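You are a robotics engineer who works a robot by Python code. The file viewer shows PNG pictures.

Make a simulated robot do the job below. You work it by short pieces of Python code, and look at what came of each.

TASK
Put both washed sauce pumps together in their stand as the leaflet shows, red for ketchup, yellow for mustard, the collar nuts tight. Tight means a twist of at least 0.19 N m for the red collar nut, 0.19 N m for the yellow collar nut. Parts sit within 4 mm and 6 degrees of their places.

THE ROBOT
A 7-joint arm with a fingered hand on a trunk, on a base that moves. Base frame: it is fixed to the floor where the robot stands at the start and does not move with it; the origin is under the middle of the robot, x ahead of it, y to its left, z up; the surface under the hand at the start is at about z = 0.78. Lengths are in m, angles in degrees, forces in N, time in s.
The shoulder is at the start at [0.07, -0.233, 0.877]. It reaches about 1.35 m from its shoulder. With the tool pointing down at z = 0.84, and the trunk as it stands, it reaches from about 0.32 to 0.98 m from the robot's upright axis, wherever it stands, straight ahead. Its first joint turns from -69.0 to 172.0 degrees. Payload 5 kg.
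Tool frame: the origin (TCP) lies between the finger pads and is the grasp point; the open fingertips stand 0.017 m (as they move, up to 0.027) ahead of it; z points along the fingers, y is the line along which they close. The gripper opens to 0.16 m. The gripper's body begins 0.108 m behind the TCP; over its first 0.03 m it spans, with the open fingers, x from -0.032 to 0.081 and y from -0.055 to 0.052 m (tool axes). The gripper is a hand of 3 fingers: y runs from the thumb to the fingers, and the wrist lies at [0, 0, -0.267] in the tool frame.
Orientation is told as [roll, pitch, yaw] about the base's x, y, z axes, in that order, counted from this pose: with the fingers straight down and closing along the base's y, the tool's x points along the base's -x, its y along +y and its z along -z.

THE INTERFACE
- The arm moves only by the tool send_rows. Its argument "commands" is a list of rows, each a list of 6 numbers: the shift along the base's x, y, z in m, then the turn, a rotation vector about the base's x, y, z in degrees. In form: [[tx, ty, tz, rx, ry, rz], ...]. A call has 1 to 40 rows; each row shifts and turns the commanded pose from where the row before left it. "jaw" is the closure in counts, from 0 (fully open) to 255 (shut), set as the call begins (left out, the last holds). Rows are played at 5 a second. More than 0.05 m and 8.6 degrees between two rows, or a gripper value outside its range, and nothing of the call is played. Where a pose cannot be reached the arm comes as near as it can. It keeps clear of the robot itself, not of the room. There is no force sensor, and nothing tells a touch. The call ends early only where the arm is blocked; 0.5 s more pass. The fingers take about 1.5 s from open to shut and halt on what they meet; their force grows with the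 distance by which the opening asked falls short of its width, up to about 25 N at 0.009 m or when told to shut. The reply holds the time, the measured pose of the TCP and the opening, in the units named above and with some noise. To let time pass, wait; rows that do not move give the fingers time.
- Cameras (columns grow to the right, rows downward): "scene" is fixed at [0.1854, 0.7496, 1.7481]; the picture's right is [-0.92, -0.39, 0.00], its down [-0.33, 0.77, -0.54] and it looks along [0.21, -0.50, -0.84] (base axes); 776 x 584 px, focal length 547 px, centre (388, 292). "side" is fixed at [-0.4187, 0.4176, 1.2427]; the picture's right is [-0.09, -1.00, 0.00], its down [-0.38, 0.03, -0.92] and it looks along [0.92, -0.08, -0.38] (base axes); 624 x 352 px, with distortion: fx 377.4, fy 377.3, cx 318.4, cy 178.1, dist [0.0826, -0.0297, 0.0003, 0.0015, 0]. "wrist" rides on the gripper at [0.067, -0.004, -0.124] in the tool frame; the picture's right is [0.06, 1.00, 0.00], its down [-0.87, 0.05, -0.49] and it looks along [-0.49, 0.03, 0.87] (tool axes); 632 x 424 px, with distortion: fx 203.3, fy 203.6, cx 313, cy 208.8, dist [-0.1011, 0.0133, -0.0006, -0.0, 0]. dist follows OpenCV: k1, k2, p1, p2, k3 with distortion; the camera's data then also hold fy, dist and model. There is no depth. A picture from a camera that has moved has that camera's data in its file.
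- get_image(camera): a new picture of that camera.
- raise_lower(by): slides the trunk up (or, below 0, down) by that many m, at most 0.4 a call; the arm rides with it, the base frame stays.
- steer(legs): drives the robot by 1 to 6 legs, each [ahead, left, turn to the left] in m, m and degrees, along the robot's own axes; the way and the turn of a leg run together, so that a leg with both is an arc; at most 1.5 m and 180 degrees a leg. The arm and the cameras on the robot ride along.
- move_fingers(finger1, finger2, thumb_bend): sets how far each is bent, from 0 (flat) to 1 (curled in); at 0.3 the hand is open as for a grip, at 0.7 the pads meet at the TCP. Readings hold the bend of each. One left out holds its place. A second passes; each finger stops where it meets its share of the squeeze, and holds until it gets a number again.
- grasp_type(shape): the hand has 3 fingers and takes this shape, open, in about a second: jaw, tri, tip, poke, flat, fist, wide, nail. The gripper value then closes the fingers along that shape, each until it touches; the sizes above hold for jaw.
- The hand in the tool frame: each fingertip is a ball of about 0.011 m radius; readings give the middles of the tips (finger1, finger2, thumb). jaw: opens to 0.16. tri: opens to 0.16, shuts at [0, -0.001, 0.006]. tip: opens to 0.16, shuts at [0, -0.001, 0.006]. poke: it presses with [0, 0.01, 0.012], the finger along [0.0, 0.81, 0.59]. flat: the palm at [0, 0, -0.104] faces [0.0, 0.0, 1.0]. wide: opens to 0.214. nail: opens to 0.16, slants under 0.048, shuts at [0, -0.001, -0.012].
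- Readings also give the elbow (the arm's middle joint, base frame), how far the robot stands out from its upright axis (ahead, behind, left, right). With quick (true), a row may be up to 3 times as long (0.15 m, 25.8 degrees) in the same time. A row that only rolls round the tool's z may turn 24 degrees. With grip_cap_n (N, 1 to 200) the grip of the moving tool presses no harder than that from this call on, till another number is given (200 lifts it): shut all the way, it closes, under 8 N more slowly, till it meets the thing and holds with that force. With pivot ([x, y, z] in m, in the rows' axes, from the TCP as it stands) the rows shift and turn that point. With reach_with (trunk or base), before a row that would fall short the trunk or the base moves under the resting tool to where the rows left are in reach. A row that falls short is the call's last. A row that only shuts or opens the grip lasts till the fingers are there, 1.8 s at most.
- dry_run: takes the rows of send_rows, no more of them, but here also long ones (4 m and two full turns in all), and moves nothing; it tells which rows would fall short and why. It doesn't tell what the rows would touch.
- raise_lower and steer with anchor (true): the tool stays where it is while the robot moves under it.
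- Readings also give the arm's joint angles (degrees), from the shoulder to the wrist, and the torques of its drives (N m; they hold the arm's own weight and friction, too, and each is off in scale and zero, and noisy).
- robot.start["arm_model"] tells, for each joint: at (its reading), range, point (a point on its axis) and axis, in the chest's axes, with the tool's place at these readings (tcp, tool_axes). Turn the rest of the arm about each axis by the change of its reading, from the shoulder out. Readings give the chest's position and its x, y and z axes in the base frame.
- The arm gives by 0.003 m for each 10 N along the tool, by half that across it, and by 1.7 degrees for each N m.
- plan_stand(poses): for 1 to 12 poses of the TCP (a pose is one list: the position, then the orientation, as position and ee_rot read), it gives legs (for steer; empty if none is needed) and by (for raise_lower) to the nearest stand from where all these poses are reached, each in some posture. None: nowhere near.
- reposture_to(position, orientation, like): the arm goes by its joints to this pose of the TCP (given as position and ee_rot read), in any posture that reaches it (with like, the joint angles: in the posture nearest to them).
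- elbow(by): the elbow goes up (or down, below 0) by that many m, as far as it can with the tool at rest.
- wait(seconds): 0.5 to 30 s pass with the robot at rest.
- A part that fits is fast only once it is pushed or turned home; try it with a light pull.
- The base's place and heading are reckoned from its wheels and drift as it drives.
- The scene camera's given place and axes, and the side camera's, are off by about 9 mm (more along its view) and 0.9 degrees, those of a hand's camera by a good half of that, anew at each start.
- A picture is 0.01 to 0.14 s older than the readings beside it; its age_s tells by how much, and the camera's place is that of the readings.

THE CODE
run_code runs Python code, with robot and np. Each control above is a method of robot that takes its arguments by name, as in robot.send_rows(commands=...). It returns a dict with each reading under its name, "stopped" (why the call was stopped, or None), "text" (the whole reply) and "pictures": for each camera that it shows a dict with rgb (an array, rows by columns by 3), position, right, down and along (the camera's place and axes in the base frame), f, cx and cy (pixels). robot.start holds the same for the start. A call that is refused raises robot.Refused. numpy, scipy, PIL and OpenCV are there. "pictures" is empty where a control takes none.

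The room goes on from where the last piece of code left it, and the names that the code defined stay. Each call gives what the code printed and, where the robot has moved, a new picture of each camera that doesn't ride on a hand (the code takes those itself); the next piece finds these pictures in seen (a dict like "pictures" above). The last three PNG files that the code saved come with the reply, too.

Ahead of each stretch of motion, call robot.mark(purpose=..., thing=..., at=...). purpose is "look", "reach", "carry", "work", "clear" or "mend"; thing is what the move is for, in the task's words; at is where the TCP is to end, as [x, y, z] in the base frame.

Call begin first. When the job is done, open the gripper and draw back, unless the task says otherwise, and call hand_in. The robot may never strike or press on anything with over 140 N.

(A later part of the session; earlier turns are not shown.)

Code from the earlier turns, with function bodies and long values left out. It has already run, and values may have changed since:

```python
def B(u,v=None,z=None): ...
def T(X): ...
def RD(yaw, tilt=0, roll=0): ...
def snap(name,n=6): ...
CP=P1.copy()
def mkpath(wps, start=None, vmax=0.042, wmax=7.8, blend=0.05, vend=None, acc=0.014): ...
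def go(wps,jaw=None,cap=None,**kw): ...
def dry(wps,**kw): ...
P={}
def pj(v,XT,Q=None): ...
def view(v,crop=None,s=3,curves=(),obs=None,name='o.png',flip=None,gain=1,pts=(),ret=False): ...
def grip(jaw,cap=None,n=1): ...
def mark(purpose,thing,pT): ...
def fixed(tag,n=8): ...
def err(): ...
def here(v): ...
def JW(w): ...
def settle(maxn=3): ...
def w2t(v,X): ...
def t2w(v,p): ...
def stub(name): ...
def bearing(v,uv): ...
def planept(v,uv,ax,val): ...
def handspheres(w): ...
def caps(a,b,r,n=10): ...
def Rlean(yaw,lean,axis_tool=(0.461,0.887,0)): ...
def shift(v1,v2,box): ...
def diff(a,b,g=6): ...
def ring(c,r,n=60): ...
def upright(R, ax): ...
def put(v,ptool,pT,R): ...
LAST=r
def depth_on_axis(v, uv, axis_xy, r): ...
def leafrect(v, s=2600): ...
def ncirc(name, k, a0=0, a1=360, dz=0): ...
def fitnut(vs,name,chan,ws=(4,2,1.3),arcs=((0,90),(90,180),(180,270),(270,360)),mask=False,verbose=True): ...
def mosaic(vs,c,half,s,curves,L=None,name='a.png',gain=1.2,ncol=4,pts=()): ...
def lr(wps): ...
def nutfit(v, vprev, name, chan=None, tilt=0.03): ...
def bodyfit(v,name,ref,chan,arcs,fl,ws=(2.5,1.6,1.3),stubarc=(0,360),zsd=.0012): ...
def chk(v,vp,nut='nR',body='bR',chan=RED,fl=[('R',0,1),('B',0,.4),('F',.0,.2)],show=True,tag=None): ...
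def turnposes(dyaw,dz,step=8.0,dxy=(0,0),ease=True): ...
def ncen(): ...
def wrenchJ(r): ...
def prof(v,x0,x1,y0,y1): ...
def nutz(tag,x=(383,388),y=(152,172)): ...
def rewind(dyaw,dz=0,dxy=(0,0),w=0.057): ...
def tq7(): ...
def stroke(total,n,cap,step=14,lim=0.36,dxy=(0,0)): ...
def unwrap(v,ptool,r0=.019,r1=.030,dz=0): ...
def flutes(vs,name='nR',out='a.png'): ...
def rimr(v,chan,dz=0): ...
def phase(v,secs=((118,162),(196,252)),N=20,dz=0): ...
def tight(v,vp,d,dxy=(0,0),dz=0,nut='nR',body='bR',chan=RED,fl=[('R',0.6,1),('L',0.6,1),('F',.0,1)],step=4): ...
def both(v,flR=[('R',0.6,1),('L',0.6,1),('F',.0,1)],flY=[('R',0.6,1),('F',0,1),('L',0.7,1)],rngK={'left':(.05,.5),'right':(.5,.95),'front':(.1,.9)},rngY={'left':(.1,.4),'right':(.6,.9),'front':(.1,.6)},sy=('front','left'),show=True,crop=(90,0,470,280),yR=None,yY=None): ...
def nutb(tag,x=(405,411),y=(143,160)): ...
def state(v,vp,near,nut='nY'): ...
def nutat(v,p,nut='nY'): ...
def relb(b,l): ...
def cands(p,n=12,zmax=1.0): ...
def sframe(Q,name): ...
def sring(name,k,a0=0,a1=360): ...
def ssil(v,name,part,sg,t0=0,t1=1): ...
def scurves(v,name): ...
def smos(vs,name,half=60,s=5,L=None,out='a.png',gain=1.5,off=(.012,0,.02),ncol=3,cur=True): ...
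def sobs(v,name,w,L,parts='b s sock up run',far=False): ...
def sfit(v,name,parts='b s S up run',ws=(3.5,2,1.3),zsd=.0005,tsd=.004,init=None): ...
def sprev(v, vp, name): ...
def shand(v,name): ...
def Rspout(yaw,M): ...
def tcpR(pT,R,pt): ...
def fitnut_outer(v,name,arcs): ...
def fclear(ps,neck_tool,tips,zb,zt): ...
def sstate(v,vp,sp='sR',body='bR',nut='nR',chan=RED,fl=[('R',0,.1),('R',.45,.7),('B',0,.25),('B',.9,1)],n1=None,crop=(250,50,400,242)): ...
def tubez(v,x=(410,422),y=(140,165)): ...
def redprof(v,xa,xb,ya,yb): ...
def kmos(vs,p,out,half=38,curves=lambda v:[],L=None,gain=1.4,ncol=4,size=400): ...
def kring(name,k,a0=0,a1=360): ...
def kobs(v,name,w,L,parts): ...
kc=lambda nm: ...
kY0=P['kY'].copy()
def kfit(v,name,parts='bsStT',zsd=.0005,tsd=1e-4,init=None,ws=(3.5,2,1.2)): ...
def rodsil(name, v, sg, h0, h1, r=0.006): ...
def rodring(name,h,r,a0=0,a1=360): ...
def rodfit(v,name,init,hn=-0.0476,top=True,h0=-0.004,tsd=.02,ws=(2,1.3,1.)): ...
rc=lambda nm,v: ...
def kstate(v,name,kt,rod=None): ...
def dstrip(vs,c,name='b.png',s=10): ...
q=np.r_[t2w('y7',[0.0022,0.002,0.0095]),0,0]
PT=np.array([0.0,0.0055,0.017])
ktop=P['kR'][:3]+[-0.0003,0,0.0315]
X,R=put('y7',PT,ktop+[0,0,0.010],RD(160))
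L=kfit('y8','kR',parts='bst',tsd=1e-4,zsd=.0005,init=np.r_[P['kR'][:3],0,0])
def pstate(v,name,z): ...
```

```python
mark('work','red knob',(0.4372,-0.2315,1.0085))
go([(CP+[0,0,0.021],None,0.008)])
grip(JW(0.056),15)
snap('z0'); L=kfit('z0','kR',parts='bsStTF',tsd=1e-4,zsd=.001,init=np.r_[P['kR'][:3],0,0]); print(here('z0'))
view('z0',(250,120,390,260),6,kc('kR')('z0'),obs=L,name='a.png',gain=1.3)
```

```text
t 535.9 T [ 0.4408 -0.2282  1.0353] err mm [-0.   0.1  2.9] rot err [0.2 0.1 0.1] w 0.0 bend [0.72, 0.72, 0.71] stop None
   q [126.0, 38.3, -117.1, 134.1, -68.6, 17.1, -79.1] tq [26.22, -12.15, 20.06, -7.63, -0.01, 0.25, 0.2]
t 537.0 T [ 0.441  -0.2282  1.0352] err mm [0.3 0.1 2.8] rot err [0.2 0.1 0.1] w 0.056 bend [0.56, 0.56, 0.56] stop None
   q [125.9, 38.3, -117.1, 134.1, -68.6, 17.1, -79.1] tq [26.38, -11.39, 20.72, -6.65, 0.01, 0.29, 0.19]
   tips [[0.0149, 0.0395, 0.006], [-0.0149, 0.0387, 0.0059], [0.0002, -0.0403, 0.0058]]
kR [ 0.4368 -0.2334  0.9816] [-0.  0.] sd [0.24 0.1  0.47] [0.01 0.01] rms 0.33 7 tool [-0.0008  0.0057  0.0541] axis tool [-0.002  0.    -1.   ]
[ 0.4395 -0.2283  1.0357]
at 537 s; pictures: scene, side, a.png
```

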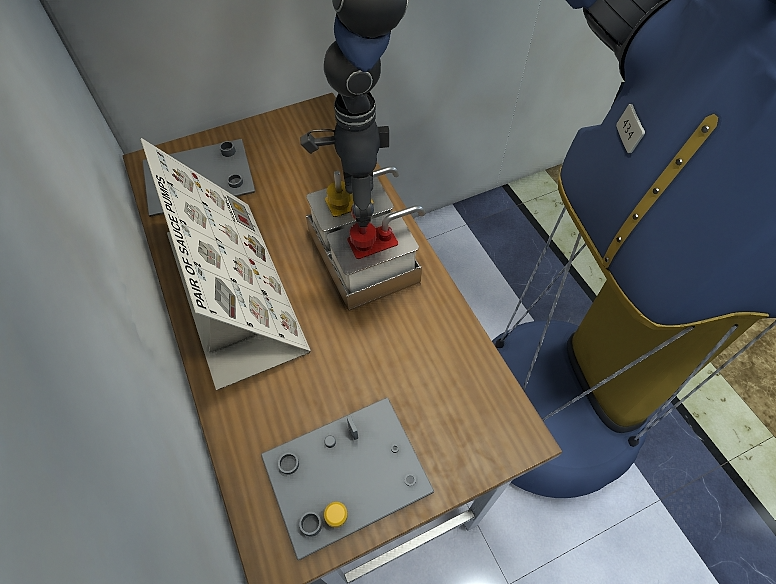

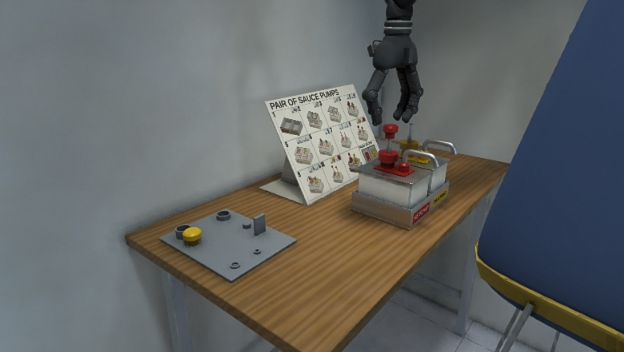

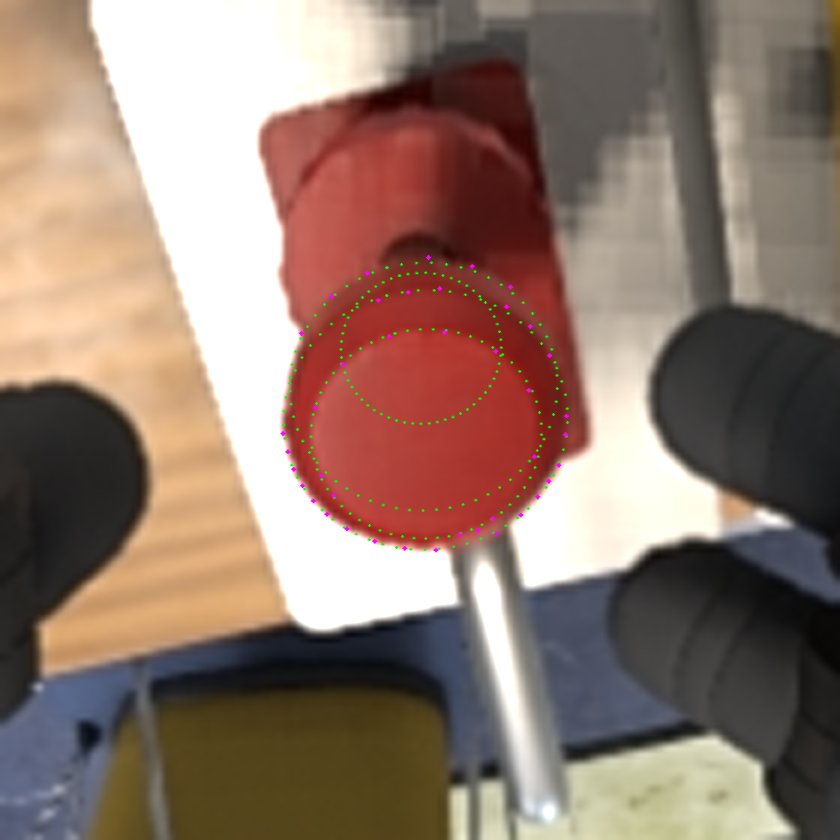

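```python
X,R=put('z0',np.array([0.0008,0.0030,0.0250]),P['kR'][:3],RD(160))
go([(X,R,0.015)])
grip(255,15); settle()
kstate('z1','kR',np.array([0.001,0.003,0.026]))
```

```text
t 538.0 T [ 0.4375 -0.2306  1.0066] err mm [-0.7 -0.3  3.3] rot err [0.3 0.3 0.1] w 0.0563 bend [0.56, 0.56, 0.56] stop None
   q [123.8, 38.3, -118.8, 134.5, -67.4, 13.9, -78.6] tq [27.43, -10.45, 20.48, -5.56, -0.02, 0.23, 0.26]
t 539.5 T [ 0.4378 -0.2306  1.0065] err mm [-0.5 -0.3  3.2] rot err [0.2 0.2 0.1] w 0.0306 bend [0.62, 0.62, 0.62] stop None
   q [123.8, 38.3, -118.8, 134.5, -67.5, 13.8, -78.6] tq [26.7, -11.41, 20.73, -6.14, 0.02, 0.22, 0.16]
   tips [[0.0147, 0.027, 0.006], [-0.0153, 0.0264, 0.0065], [-0.0002, -0.0261, 0.0057]]
   settle 0.0289 [[0.0145, 0.0253, 0.0063], [-0.0147, 0.0256, 0.0058], [0.0003, -0.0255, 0.0054]] [-0.4 -0.2  3. ]
   settle 0.0288 [[0.0145, 0.0253, 0.0063], [-0.0147, 0.0256, 0.0058], [-0.0003, -0.0235, 0.0049]] [-0.4 -0.2  3. ]
   settle 0.0285 [[0.0145, 0.0253, 0.0063], [-0.0147, 0.0256, 0.0058], [-0.0003, -0.0235, 0.0049]] [-0.3 -0.3  3. ]
kR [ 0.4358 -0.2355  0.9825] [-0. -0.] sd [0.19 0.08 0.35] [0.01 0.01] rms 0.26 6 tool [0.0006 0.0046 0.0243] axis tool [-0.003  0.001 -1.   ]
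[ 0.4369 -0.231   1.0068] [-0.3 -0.3  3. ] [[0.0145, 0.0253, 0.0063], [-0.0147, 0.0256, 0.0058], [-0.0003, -0.0235, 0.0049]] [27.53, -11.27, 20.89, -5.62, -0.01, 0.24, 0.23]
at 541 s; pictures: scene, side, a.png, c.png
```

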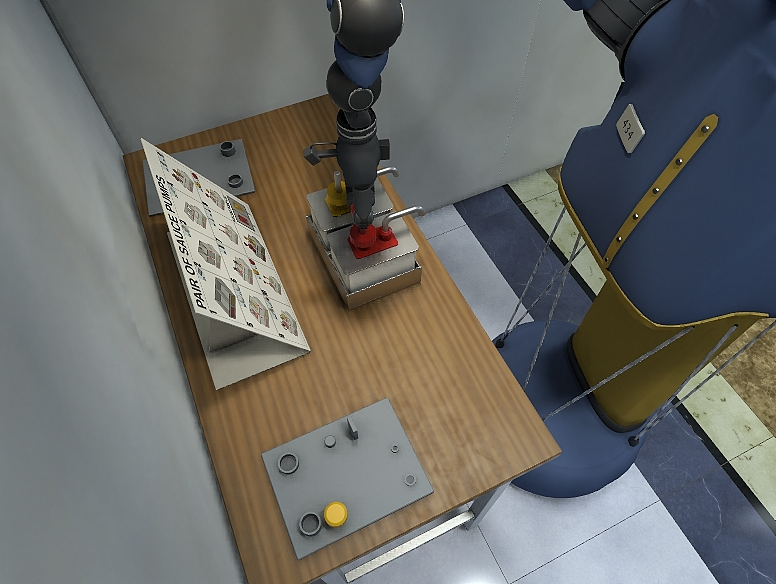

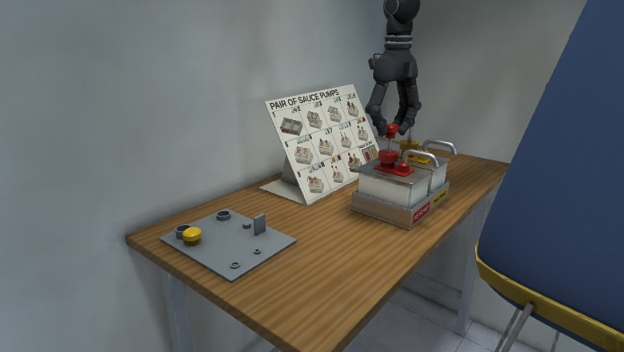

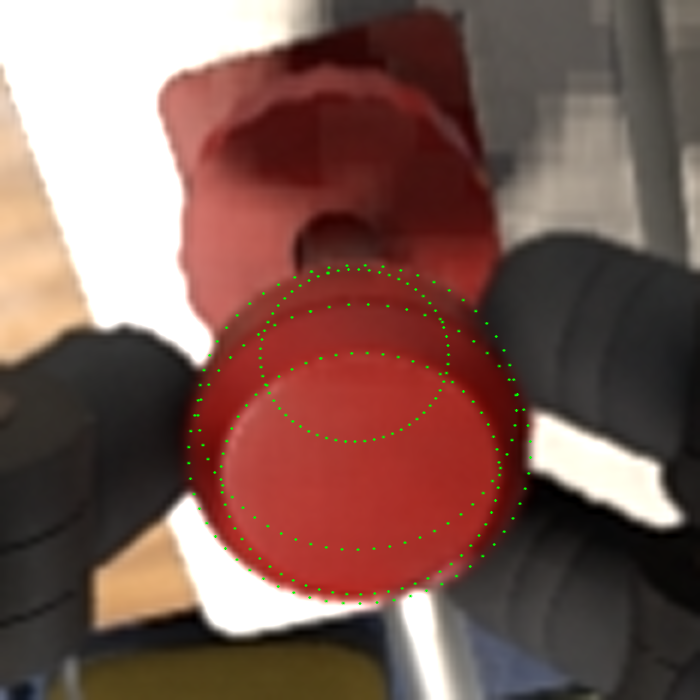

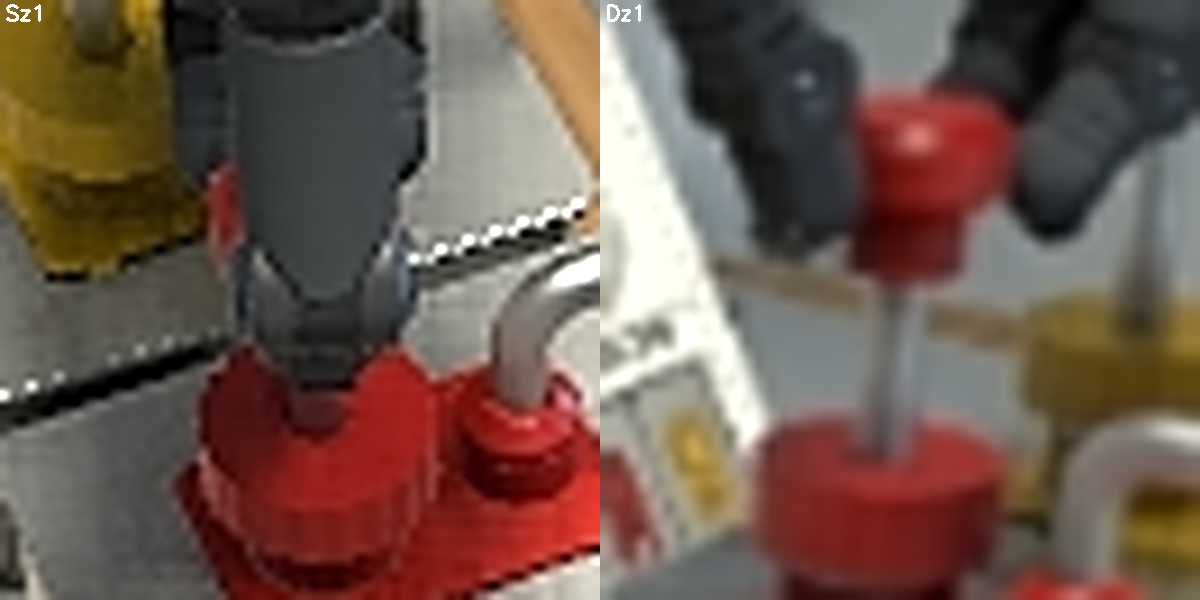

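```python
ktR2=w2t('z1',P['kR'][:3])
go([(CP+[0,0,0.010],None,0.003)])
kstate('z2','kR',ktR2)
dstrip(['Dz1','Dz2','Dy6'],[0.437,-0.234,0.975],s=12)
for a,b in (('Dz1','Dz2'),('Sz1','Sz2'),('Dy7','Dy6')):
    for nm,p,h in (('nut',[0.438,-0.234,0.935],9),('spout',[0.36,-0.232,0.962],9),('knob',[0.437,-0.234,1.0],7)):
        q=pj(a,np.array(p)).ravel().round().astype(int); print(a,nm,shift(a,b,(q[0]-h,q[1]-h,q[0]+h,q[1]+h)))
```

```text
t 542.4 T [ 0.437  -0.2313  1.0168] err mm [-1.3 -1.   3.5] rot err [0.2 0.2 0.1] w 0.0282 bend [0.62, 0.63, 0.63] stop None
   q [124.5, 38.4, -118.2, 134.5, -67.9, 14.9, -78.6] tq [26.9, -10.94, 20.41, -6.44, -0.08, 0.39, 0.2]
kR [ 0.4372 -0.2354  0.9925] [-0. -0.] sd [0.19 0.08 0.36] [0.01 0.01] rms 0.3 6 tool [0.0006 0.0047 0.024 ] axis tool [ 0.001 -0.    -1.   ]
[ 0.4382 -0.2308  1.0164] [-1.3 -1.   3.5] [[0.0145, 0.0253, 0.0063], [-0.0147, 0.0256, 0.0058], [-0.0003, -0.0235, 0.0049]] [26.9, -10.94, 20.41, -6.44, -0.08, 0.39, 0.2]
Dz1 nut (array([0.01, 0.04]), 0.997)
Dz1 spout (array([-0.  , -0.01]), 0.999)
Dz1 knob (array([ 0.23, -4.1 ]), 0.968)
Sz1 nut (array([-2.05, -2.01]), 0.628)
Sz1 spout (array([0.  , 0.01]), 0.999)
Traceback (most recent call last):
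  File "code252", line 7, in <module>
    q=pj(a,np.array(p)).ravel().round().astype(int); print(a,nm,shift(a,b,(q[0]-h,q[1]-h,q[0]+h,q[1]+h)))
                                                                ~~~~~^^^^^^^^^^^^^^^^^^^^^^^^^^^^^^^^^^^
  File "code126", line 6, in shift
    M=np.float32([[1,0,x0],[0,1,y0]]); cc,M=cv2.findTransformECC(a[y0:y1,x0:x1].copy(),b,M,cv2.MOTION_TRANSLATION,(3,100,1e-5),None,1); return (M[:,2]-[x0,y0]).round(2),round(cc,3)
                                            ~~~~~~~~~~~~~~~~~~~~^^^^^^^^^^^^^^^^^^^^^^^^^^^^^^^^^^^^^^^^^^^^^^^^^^^^^^^^^^^^^^^^^^^^^^
cv2.error: OpenCV(4.12.0) /io/opencv/modules/video/src/ecc.cpp:589: error: (-7:Iterations do not converge) The algorithm stopped before its convergence. The correlation is going to be minimized. Images may be uncorrelated or non-overlapped in function 'findTransformECC'
at 542 s; pictures: scene, side, a.png, c.png, b.png
```

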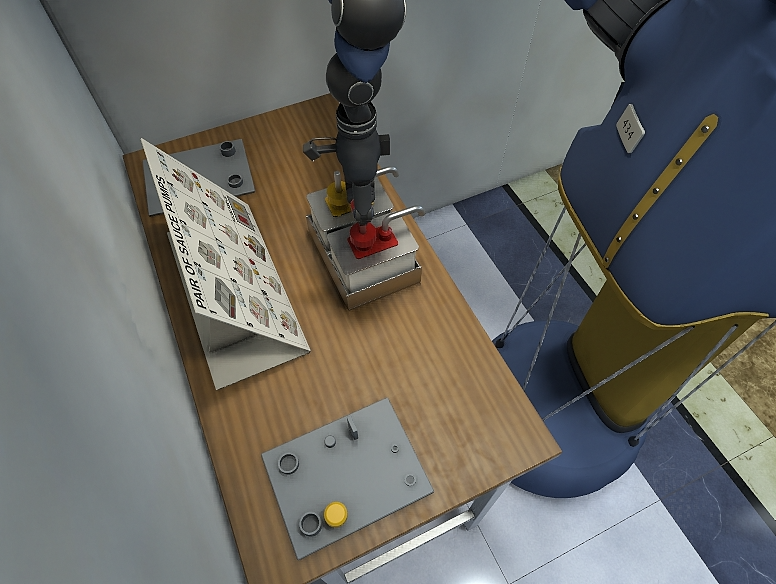

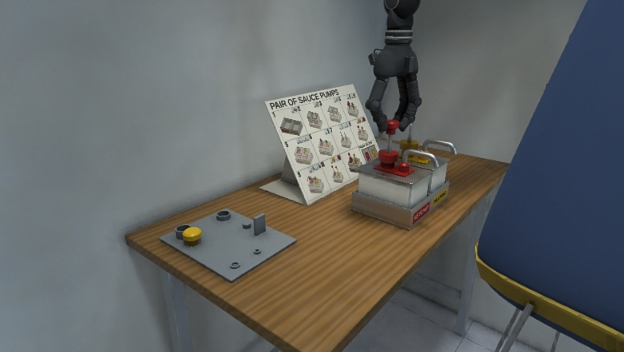

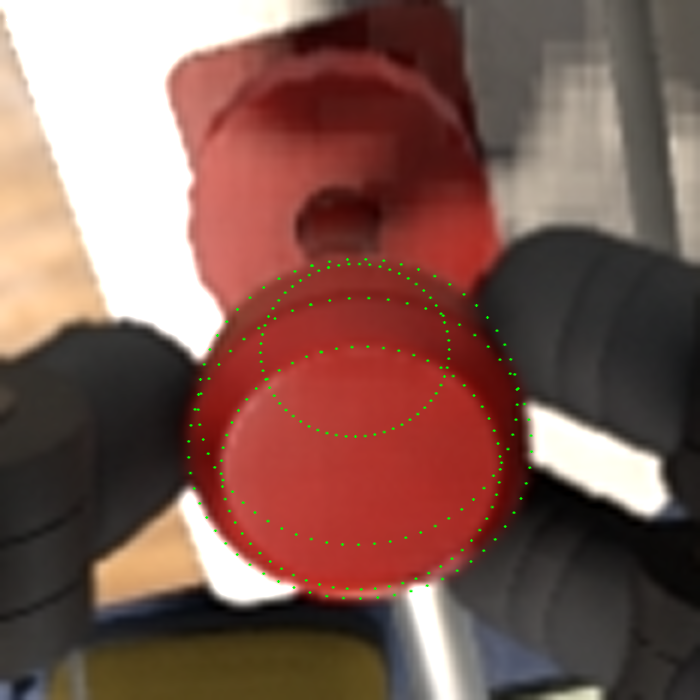

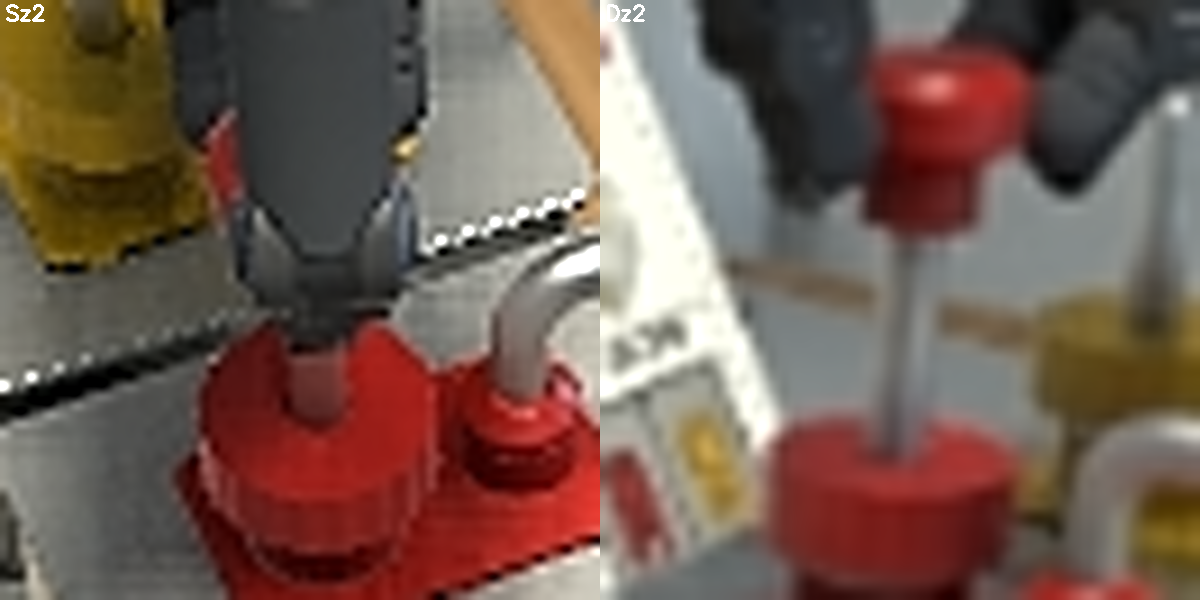

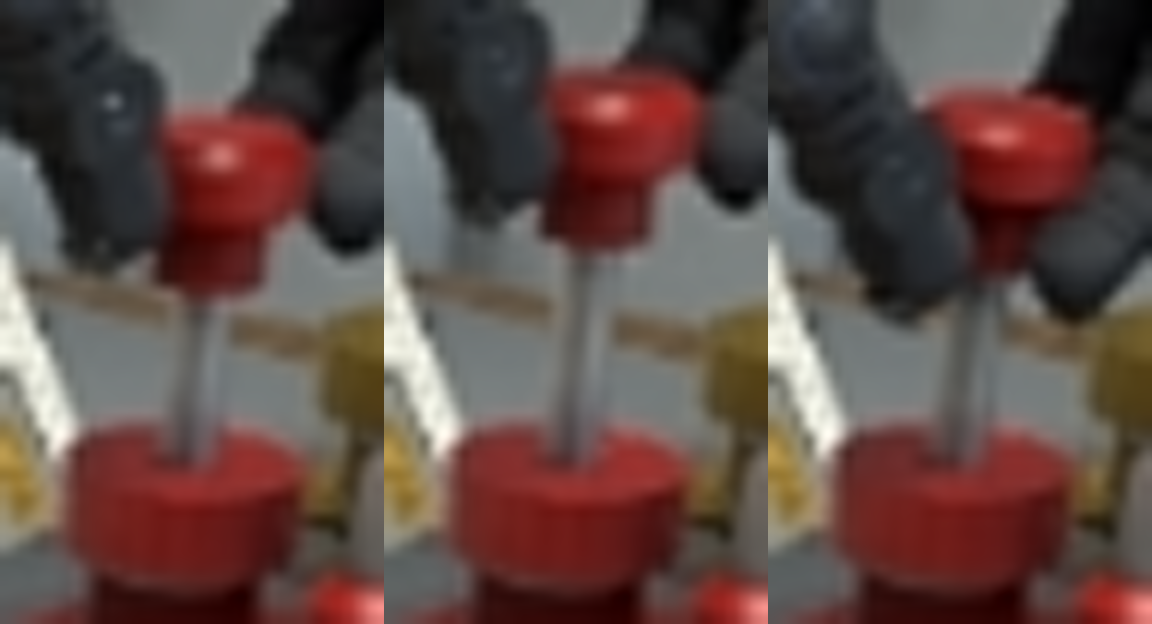

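```python
go([(CP+[0,0,0.008],None,0.003)])
kstate('z3','kR',ktR2)
dstrip(['Dz2','Dz3','Dy3'],[0.437,-0.234,0.98],s=12)
for a,b in (('Dz1','Dz3'),):
    for nm,p,h in (('nut',[0.438,-0.234,0.935],9),('spout',[0.36,-0.232,0.962],9)):
        q=pj(a,np.array(p)).ravel().round().astype(int); print(a,nm,shift(a,b,(q[0]-h,q[1]-h,q[0]+h,q[1]+h)))
```

```text
t 543.2 T [ 0.4371 -0.2309  1.025 ] err mm [-1.2 -0.5  3.7] rot err [0.2 0.2 0.1] w 0.0282 bend [0.62, 0.63, 0.63] stop None
   q [125.1, 38.5, -117.7, 134.4, -68.3, 15.9, -78.6] tq [26.85, -11.07, 21.1, -6.13, -0.08, 0.34, 0.26]
kR [ 0.437  -0.2356  1.0005] [-0. -0.] sd [0.19 0.08 0.35] [0.01 0.01] rms 0.28 6 tool [0.0006 0.0047 0.0241] axis tool [-0.001 -0.001 -1.   ]
[ 0.4381 -0.231   1.0247] [-1.2 -0.5  3.7] [[0.0145, 0.0253, 0.0063], [-0.0147, 0.0256, 0.0058], [-0.0003, -0.0235, 0.0049]] [26.85, -11.07, 21.1, -6.13, -0.08, 0.34, 0.26]
Dz1 nut (array([-0.04,  0.08]), 0.991)
Dz1 spout (array([ 0.01, -0.02]), 0.997)
at 543 s; pictures: scene, side, a.png, c.png, b.png
```

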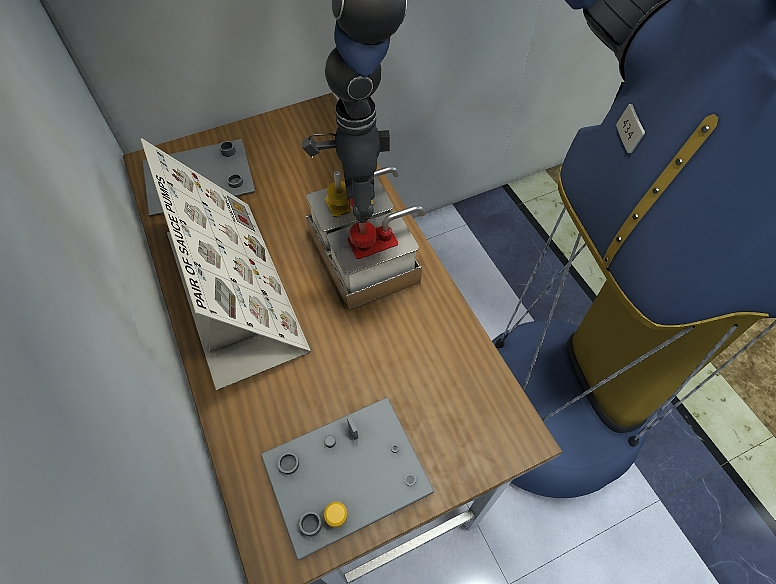

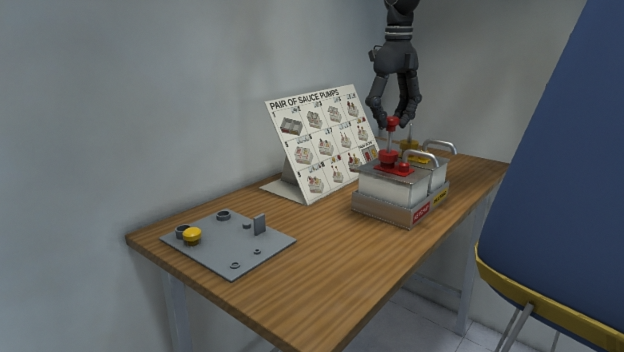

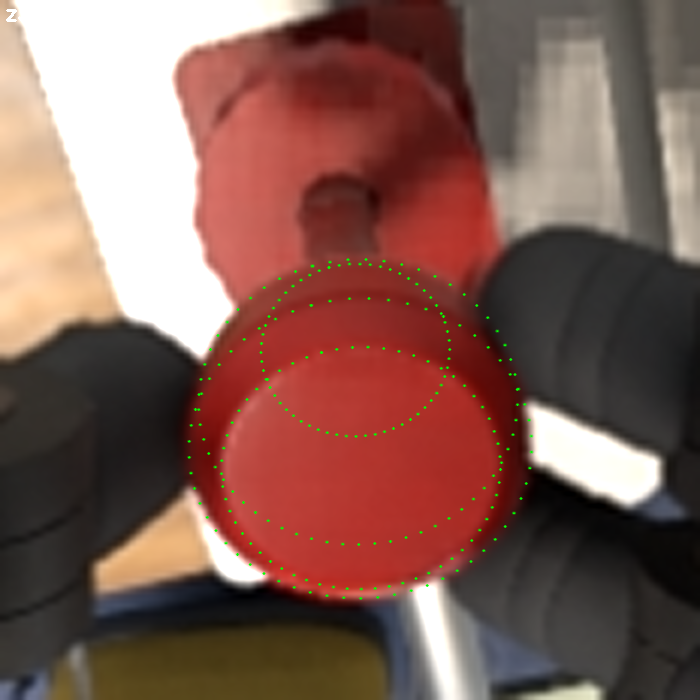

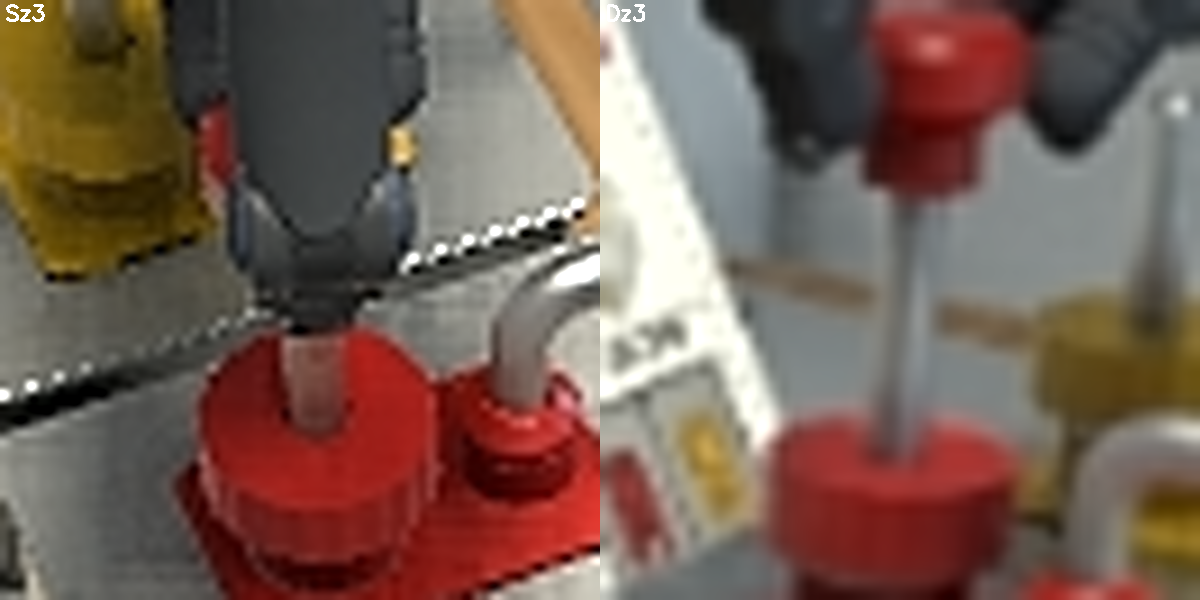

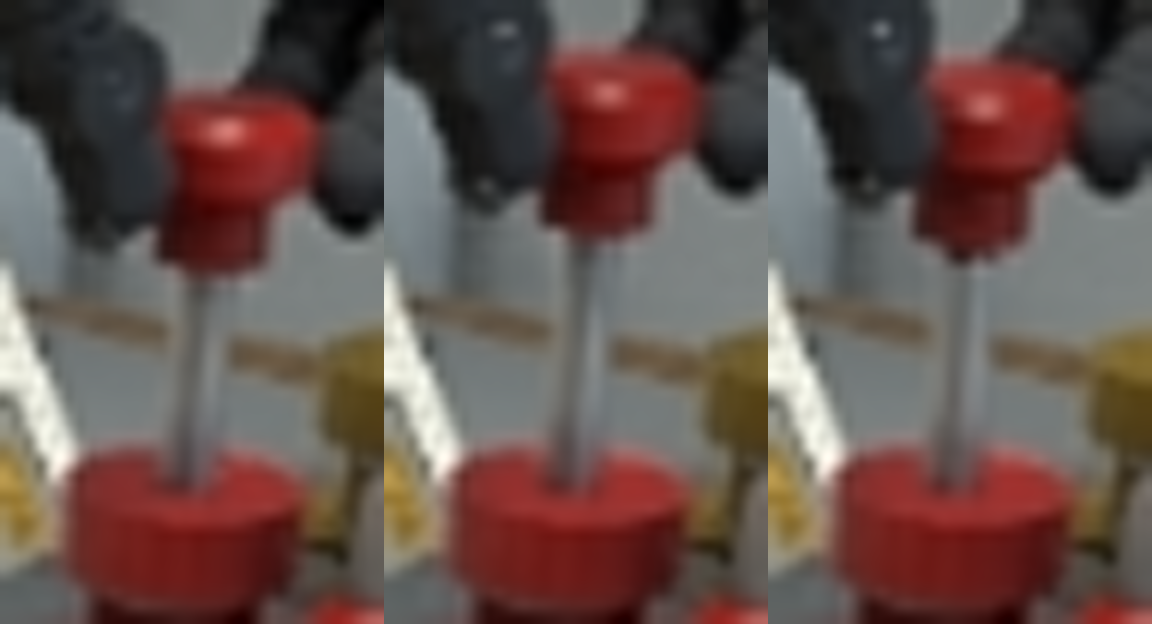

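```python
go([(CP+B((0.0003,0.0010,-0.0195)),None,0.006)])
mark('clear','red knob',T(CP)+[0,0,0.06])
grip(JW(0.060),200)
snap('z4'); fixed('z4',10); L=kfit('z4','kR',parts='bsStTF',tsd=.03,zsd=.002,init=np.r_[0.437,-0.234,0.9816,0,0]); print(here('z4'))
view('z4',(250,120,390,260),6,kc('kR')('z4'),obs=L,name='a.png',gain=1.3)
dstrip(['Dy7','Dy8','Dz4'],[0.437,-0.234,0.98],s=12)
print(kY0, P.get('kY'))
```

```text
t 544.5 T [ 0.4379 -0.2303  1.0066] err mm [-0.7 -0.9  4.8] rot err [0.2 0.3 0.1] w 0.0282 bend [0.62, 0.63, 0.63] stop None
   q [123.5, 38.0, -118.9, 134.5, -67.3, 13.5, -78.4] tq [27.61, -11.22, 21.21, -5.76, 0.18, 0.26, 0.25]
t 545.8 T [ 0.438  -0.2302  1.0068] err mm [-0.6 -0.9  5. ] rot err [0.3 0.3 0.1] w 0.0587 bend [0.55, 0.55, 0.55] stop None
   q [123.5, 38.0, -118.9, 134.5, -67.3, 13.5, -78.4] tq [26.95, -10.25, 20.78, -5.64, -0.04, 0.29, 0.2]
   tips [[0.0151, 0.0399, 0.0071], [-0.0151, 0.0396, 0.0062], [0.0003, -0.0425, 0.0056]]
kR [ 0.4365 -0.2329  0.9819] [-0.94  0.02] sd [0.37 0.29 0.36] [0.53 0.63] rms 0.2 7 tool [0.001  0.0034 0.0244] axis tool [-0.018  0.006 -1.   ]
[ 0.4368 -0.2294  1.0064]
[ 0.6829  0.1849  0.7894 -0.     -0.    ] [ 0.6829  0.1849  0.7894 -0.     -0.    ]
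at 546 s; pictures: scene, side, a.png, b.png
```

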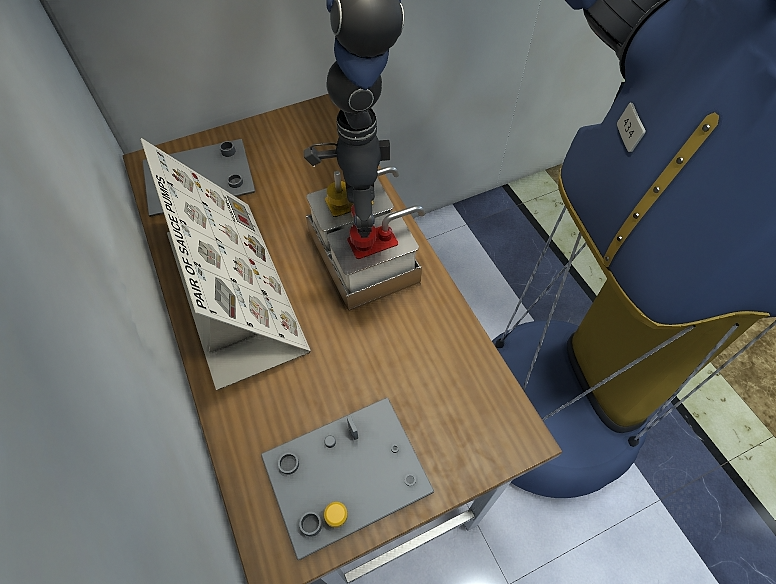

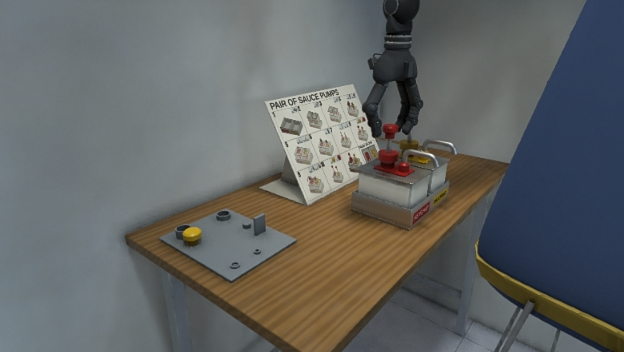

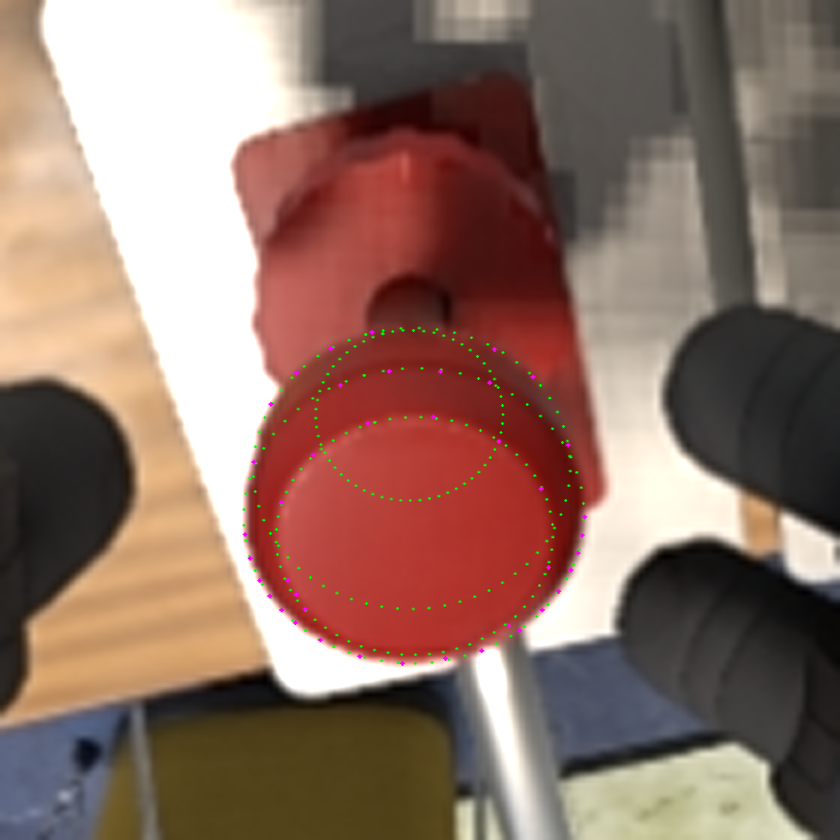

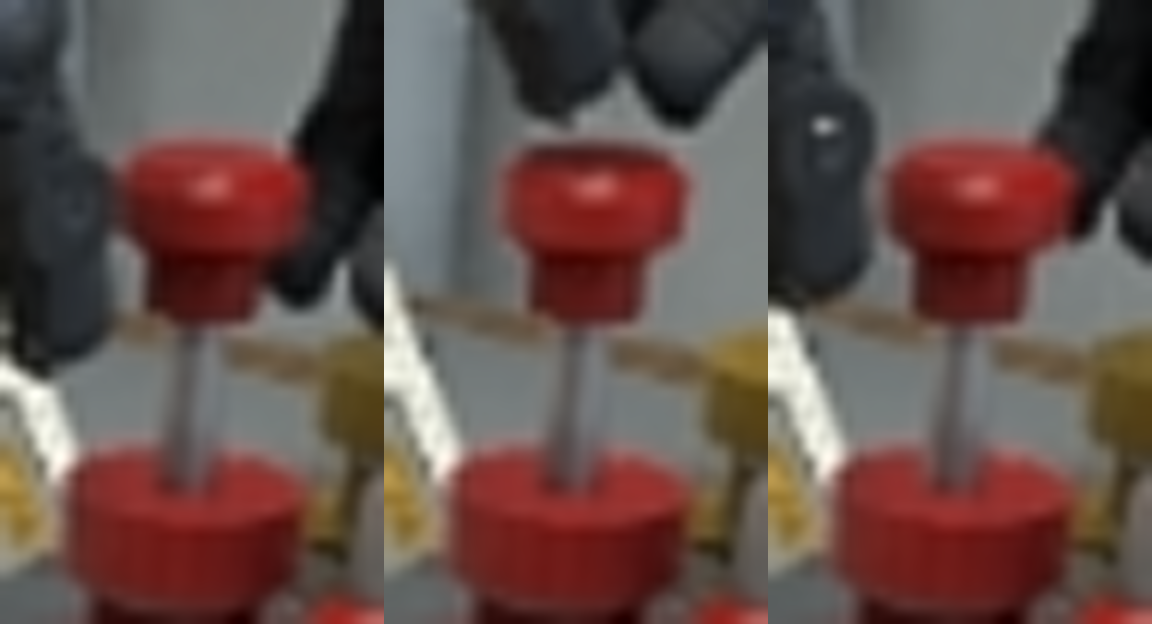

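```python
kRfinal=P['kR'].copy()
KT=np.array([0.0005,0.0033,0.0285])
Xh=tcpR(kY0[:3]+[0,0,0.040],RD(160),KT); print(Xh)
c=T(CP)
wps=[(B((c[0],c[1],1.065)),None,0.03),(B((0.53,-0.02,1.06)),None),(B((Xh[0]-0.01,Xh[1]-0.01,0.95)),None),(B(Xh),RD(160),0.03)]
dry(wps,blend=[0.02,0.1,0.06])
pp=mkpath(wps,blend=[0.02,0.1,0.06]); print(np.array([T(p[0]) for p in pp]).round(3))
```

```text
[0.6836 0.1882 0.8579]
18 rows: every row is in reach
fingertips at the last pose, as now bent (base frame): [[0.355, 0.602, 0.854], [0.328, 0.588, 0.855], [0.303, 0.667, 0.856]]
[[ 0.439 -0.229  1.021]
 [ 0.439 -0.229  1.05 ]
 [ 0.448 -0.208  1.064]
 [ 0.464 -0.172  1.064]
 [ 0.481 -0.133  1.063]
 [ 0.497 -0.095  1.061]
 [ 0.515 -0.058  1.057]
 [ 0.535 -0.022  1.05 ]
 [ 0.556  0.013  1.038]
 [ 0.577  0.045  1.024]
 [ 0.6    0.076  1.007]
 [ 0.622  0.107  0.989]
 [ 0.644  0.138  0.972]
 [ 0.661  0.161  0.954]
 [ 0.673  0.176  0.931]
 [ 0.679  0.183  0.903]
 [ 0.682  0.186  0.874]
 [ 0.684  0.188  0.858]]
at 546 s; pictures: scene, side
```

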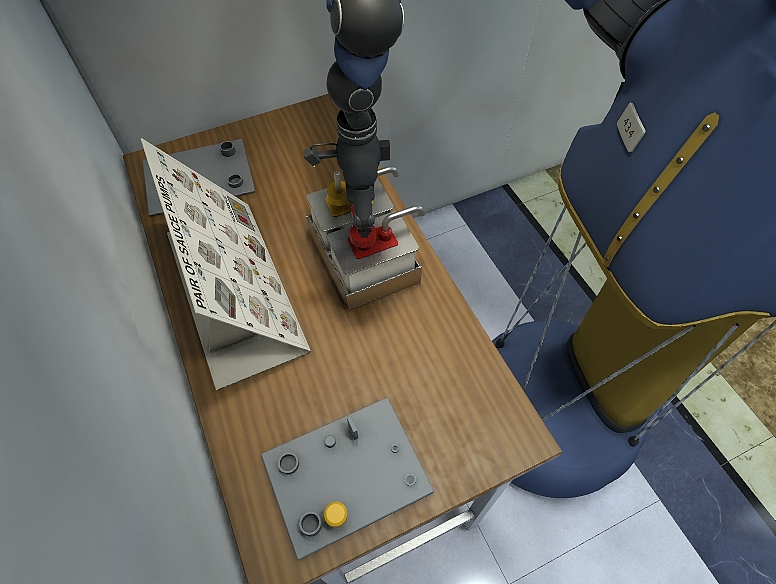

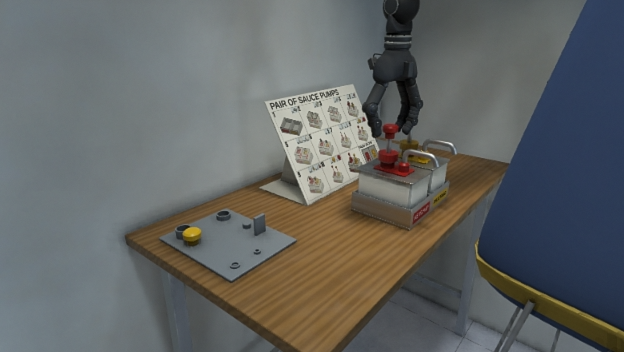

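```python
mark('reach','yellow knob',Xh-[0,0,0.04])
go(wps,blend=[0.02,0.1,0.06])
snap('z5'); P['kY']=kY0.copy()
view('z5',(230,110,410,270),5,kc('kY')('z5'),name='a.png',gain=1.2); print(here('z5'))
```

```text
t 550.5 T [0.6817 0.1879 0.8593] err mm [-1.9 -0.2  1.4] rot err [-0.1  0.  -0.1] w 0.0587 bend [0.55, 0.55, 0.55] stop None
   q [105.6, -11.9, -118.8, 81.4, -60.3, 19.4, -76.3] tq [35.9, 11.76, 22.42, -7.76, 0.03, 0.38, 0.18]
[0.6802 0.1881 0.8593]
at 551 s; pictures: scene, side, a.png
```

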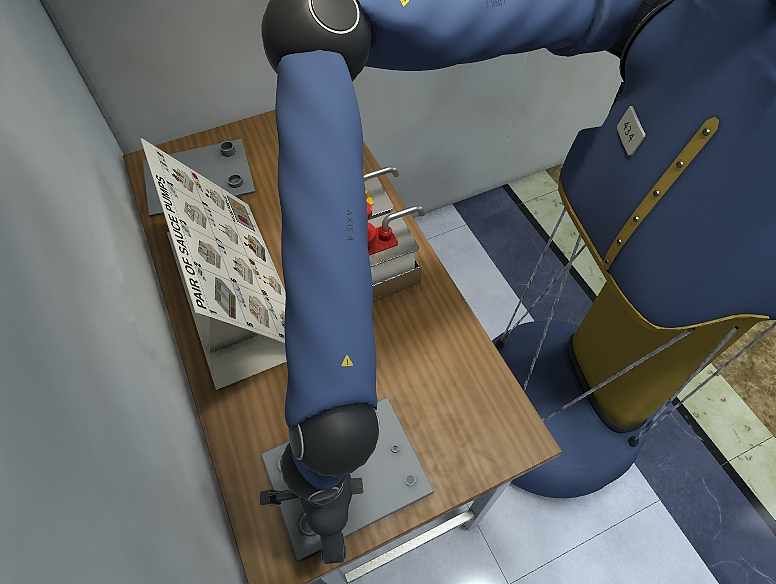

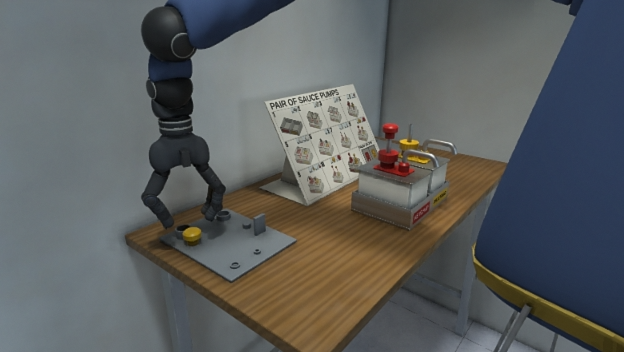

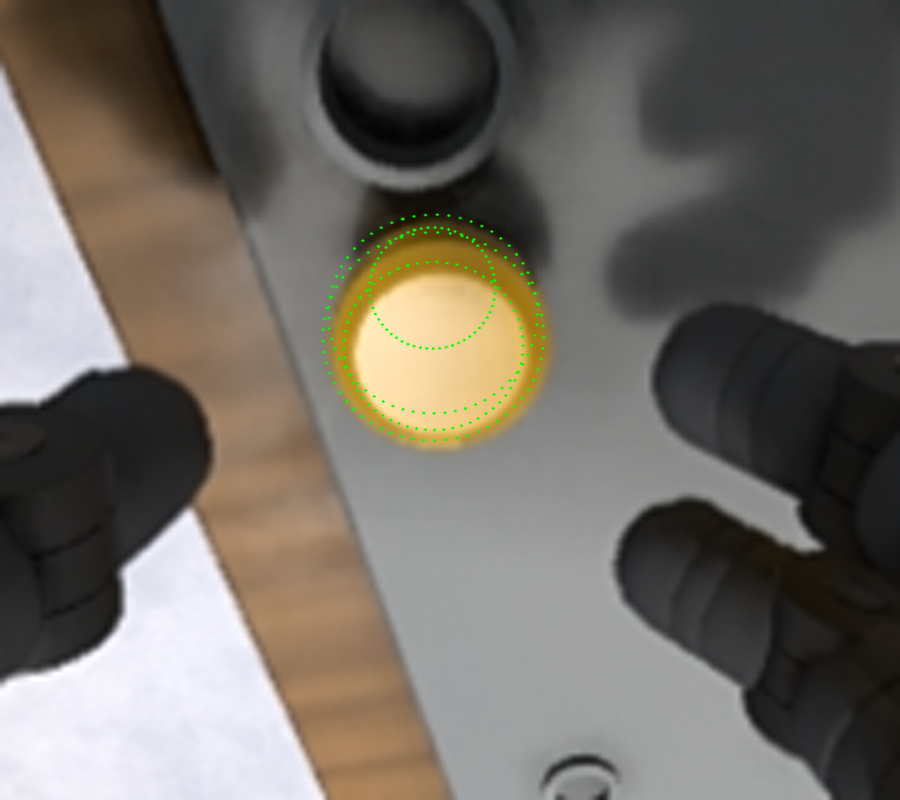

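```python
q=kY0.copy(); q[:3]=t2w('z5',w2t('z5',kY0[:3])+[-0.0018,0.001,0])
L=kfit('z5','kY',parts='bsStTF',init=q)
X,R=put('z5',KT,P['kY'][:3],RD(160)); mark('reach','yellow knob',T(X))
go([(X,R,0.02)])
snap('z6'); L=kfit('z6','kY',parts='bsStTF'); print(here('z6'),err())
kmos(['z6'],P['kY'][:3]+[0,0,.02],'a.png',half=60,curves=kc('kY'),L=L,size=800,gain=1.1)
```

```text
kY [0.6812 0.1842 0.789 ] [-0. -0.] sd [0.17 0.1  0.39] [0.01 0.01] rms 0.36 7 tool [0.0024 0.0034 0.0703] axis tool [-0.002 -0.    -1.   ]
t 551.5 T [0.6832 0.1852 0.8179] err mm [-2.  -2.3  1.8] rot err [-0.1  0.1 -0.2] w 0.0587 bend [0.55, 0.55, 0.55] stop None
   q [102.7, -12.5, -120.6, 80.0, -59.0, 17.4, -76.9] tq [36.44, 8.86, 21.5, -7.76, -0.02, 0.28, 0.2]
kY [0.6811 0.1847 0.7894] [-0. -0.] sd [0.17 0.09 0.3 ] [0.01 0.01] rms 0.38 7 tool [0.0004 0.002  0.0296] axis tool [-0.004  0.002 -1.   ]
[0.6816 0.1868 0.8191] [-0.002  -0.0023  0.0018]
at 552 s; pictures: scene, side, a.png
```

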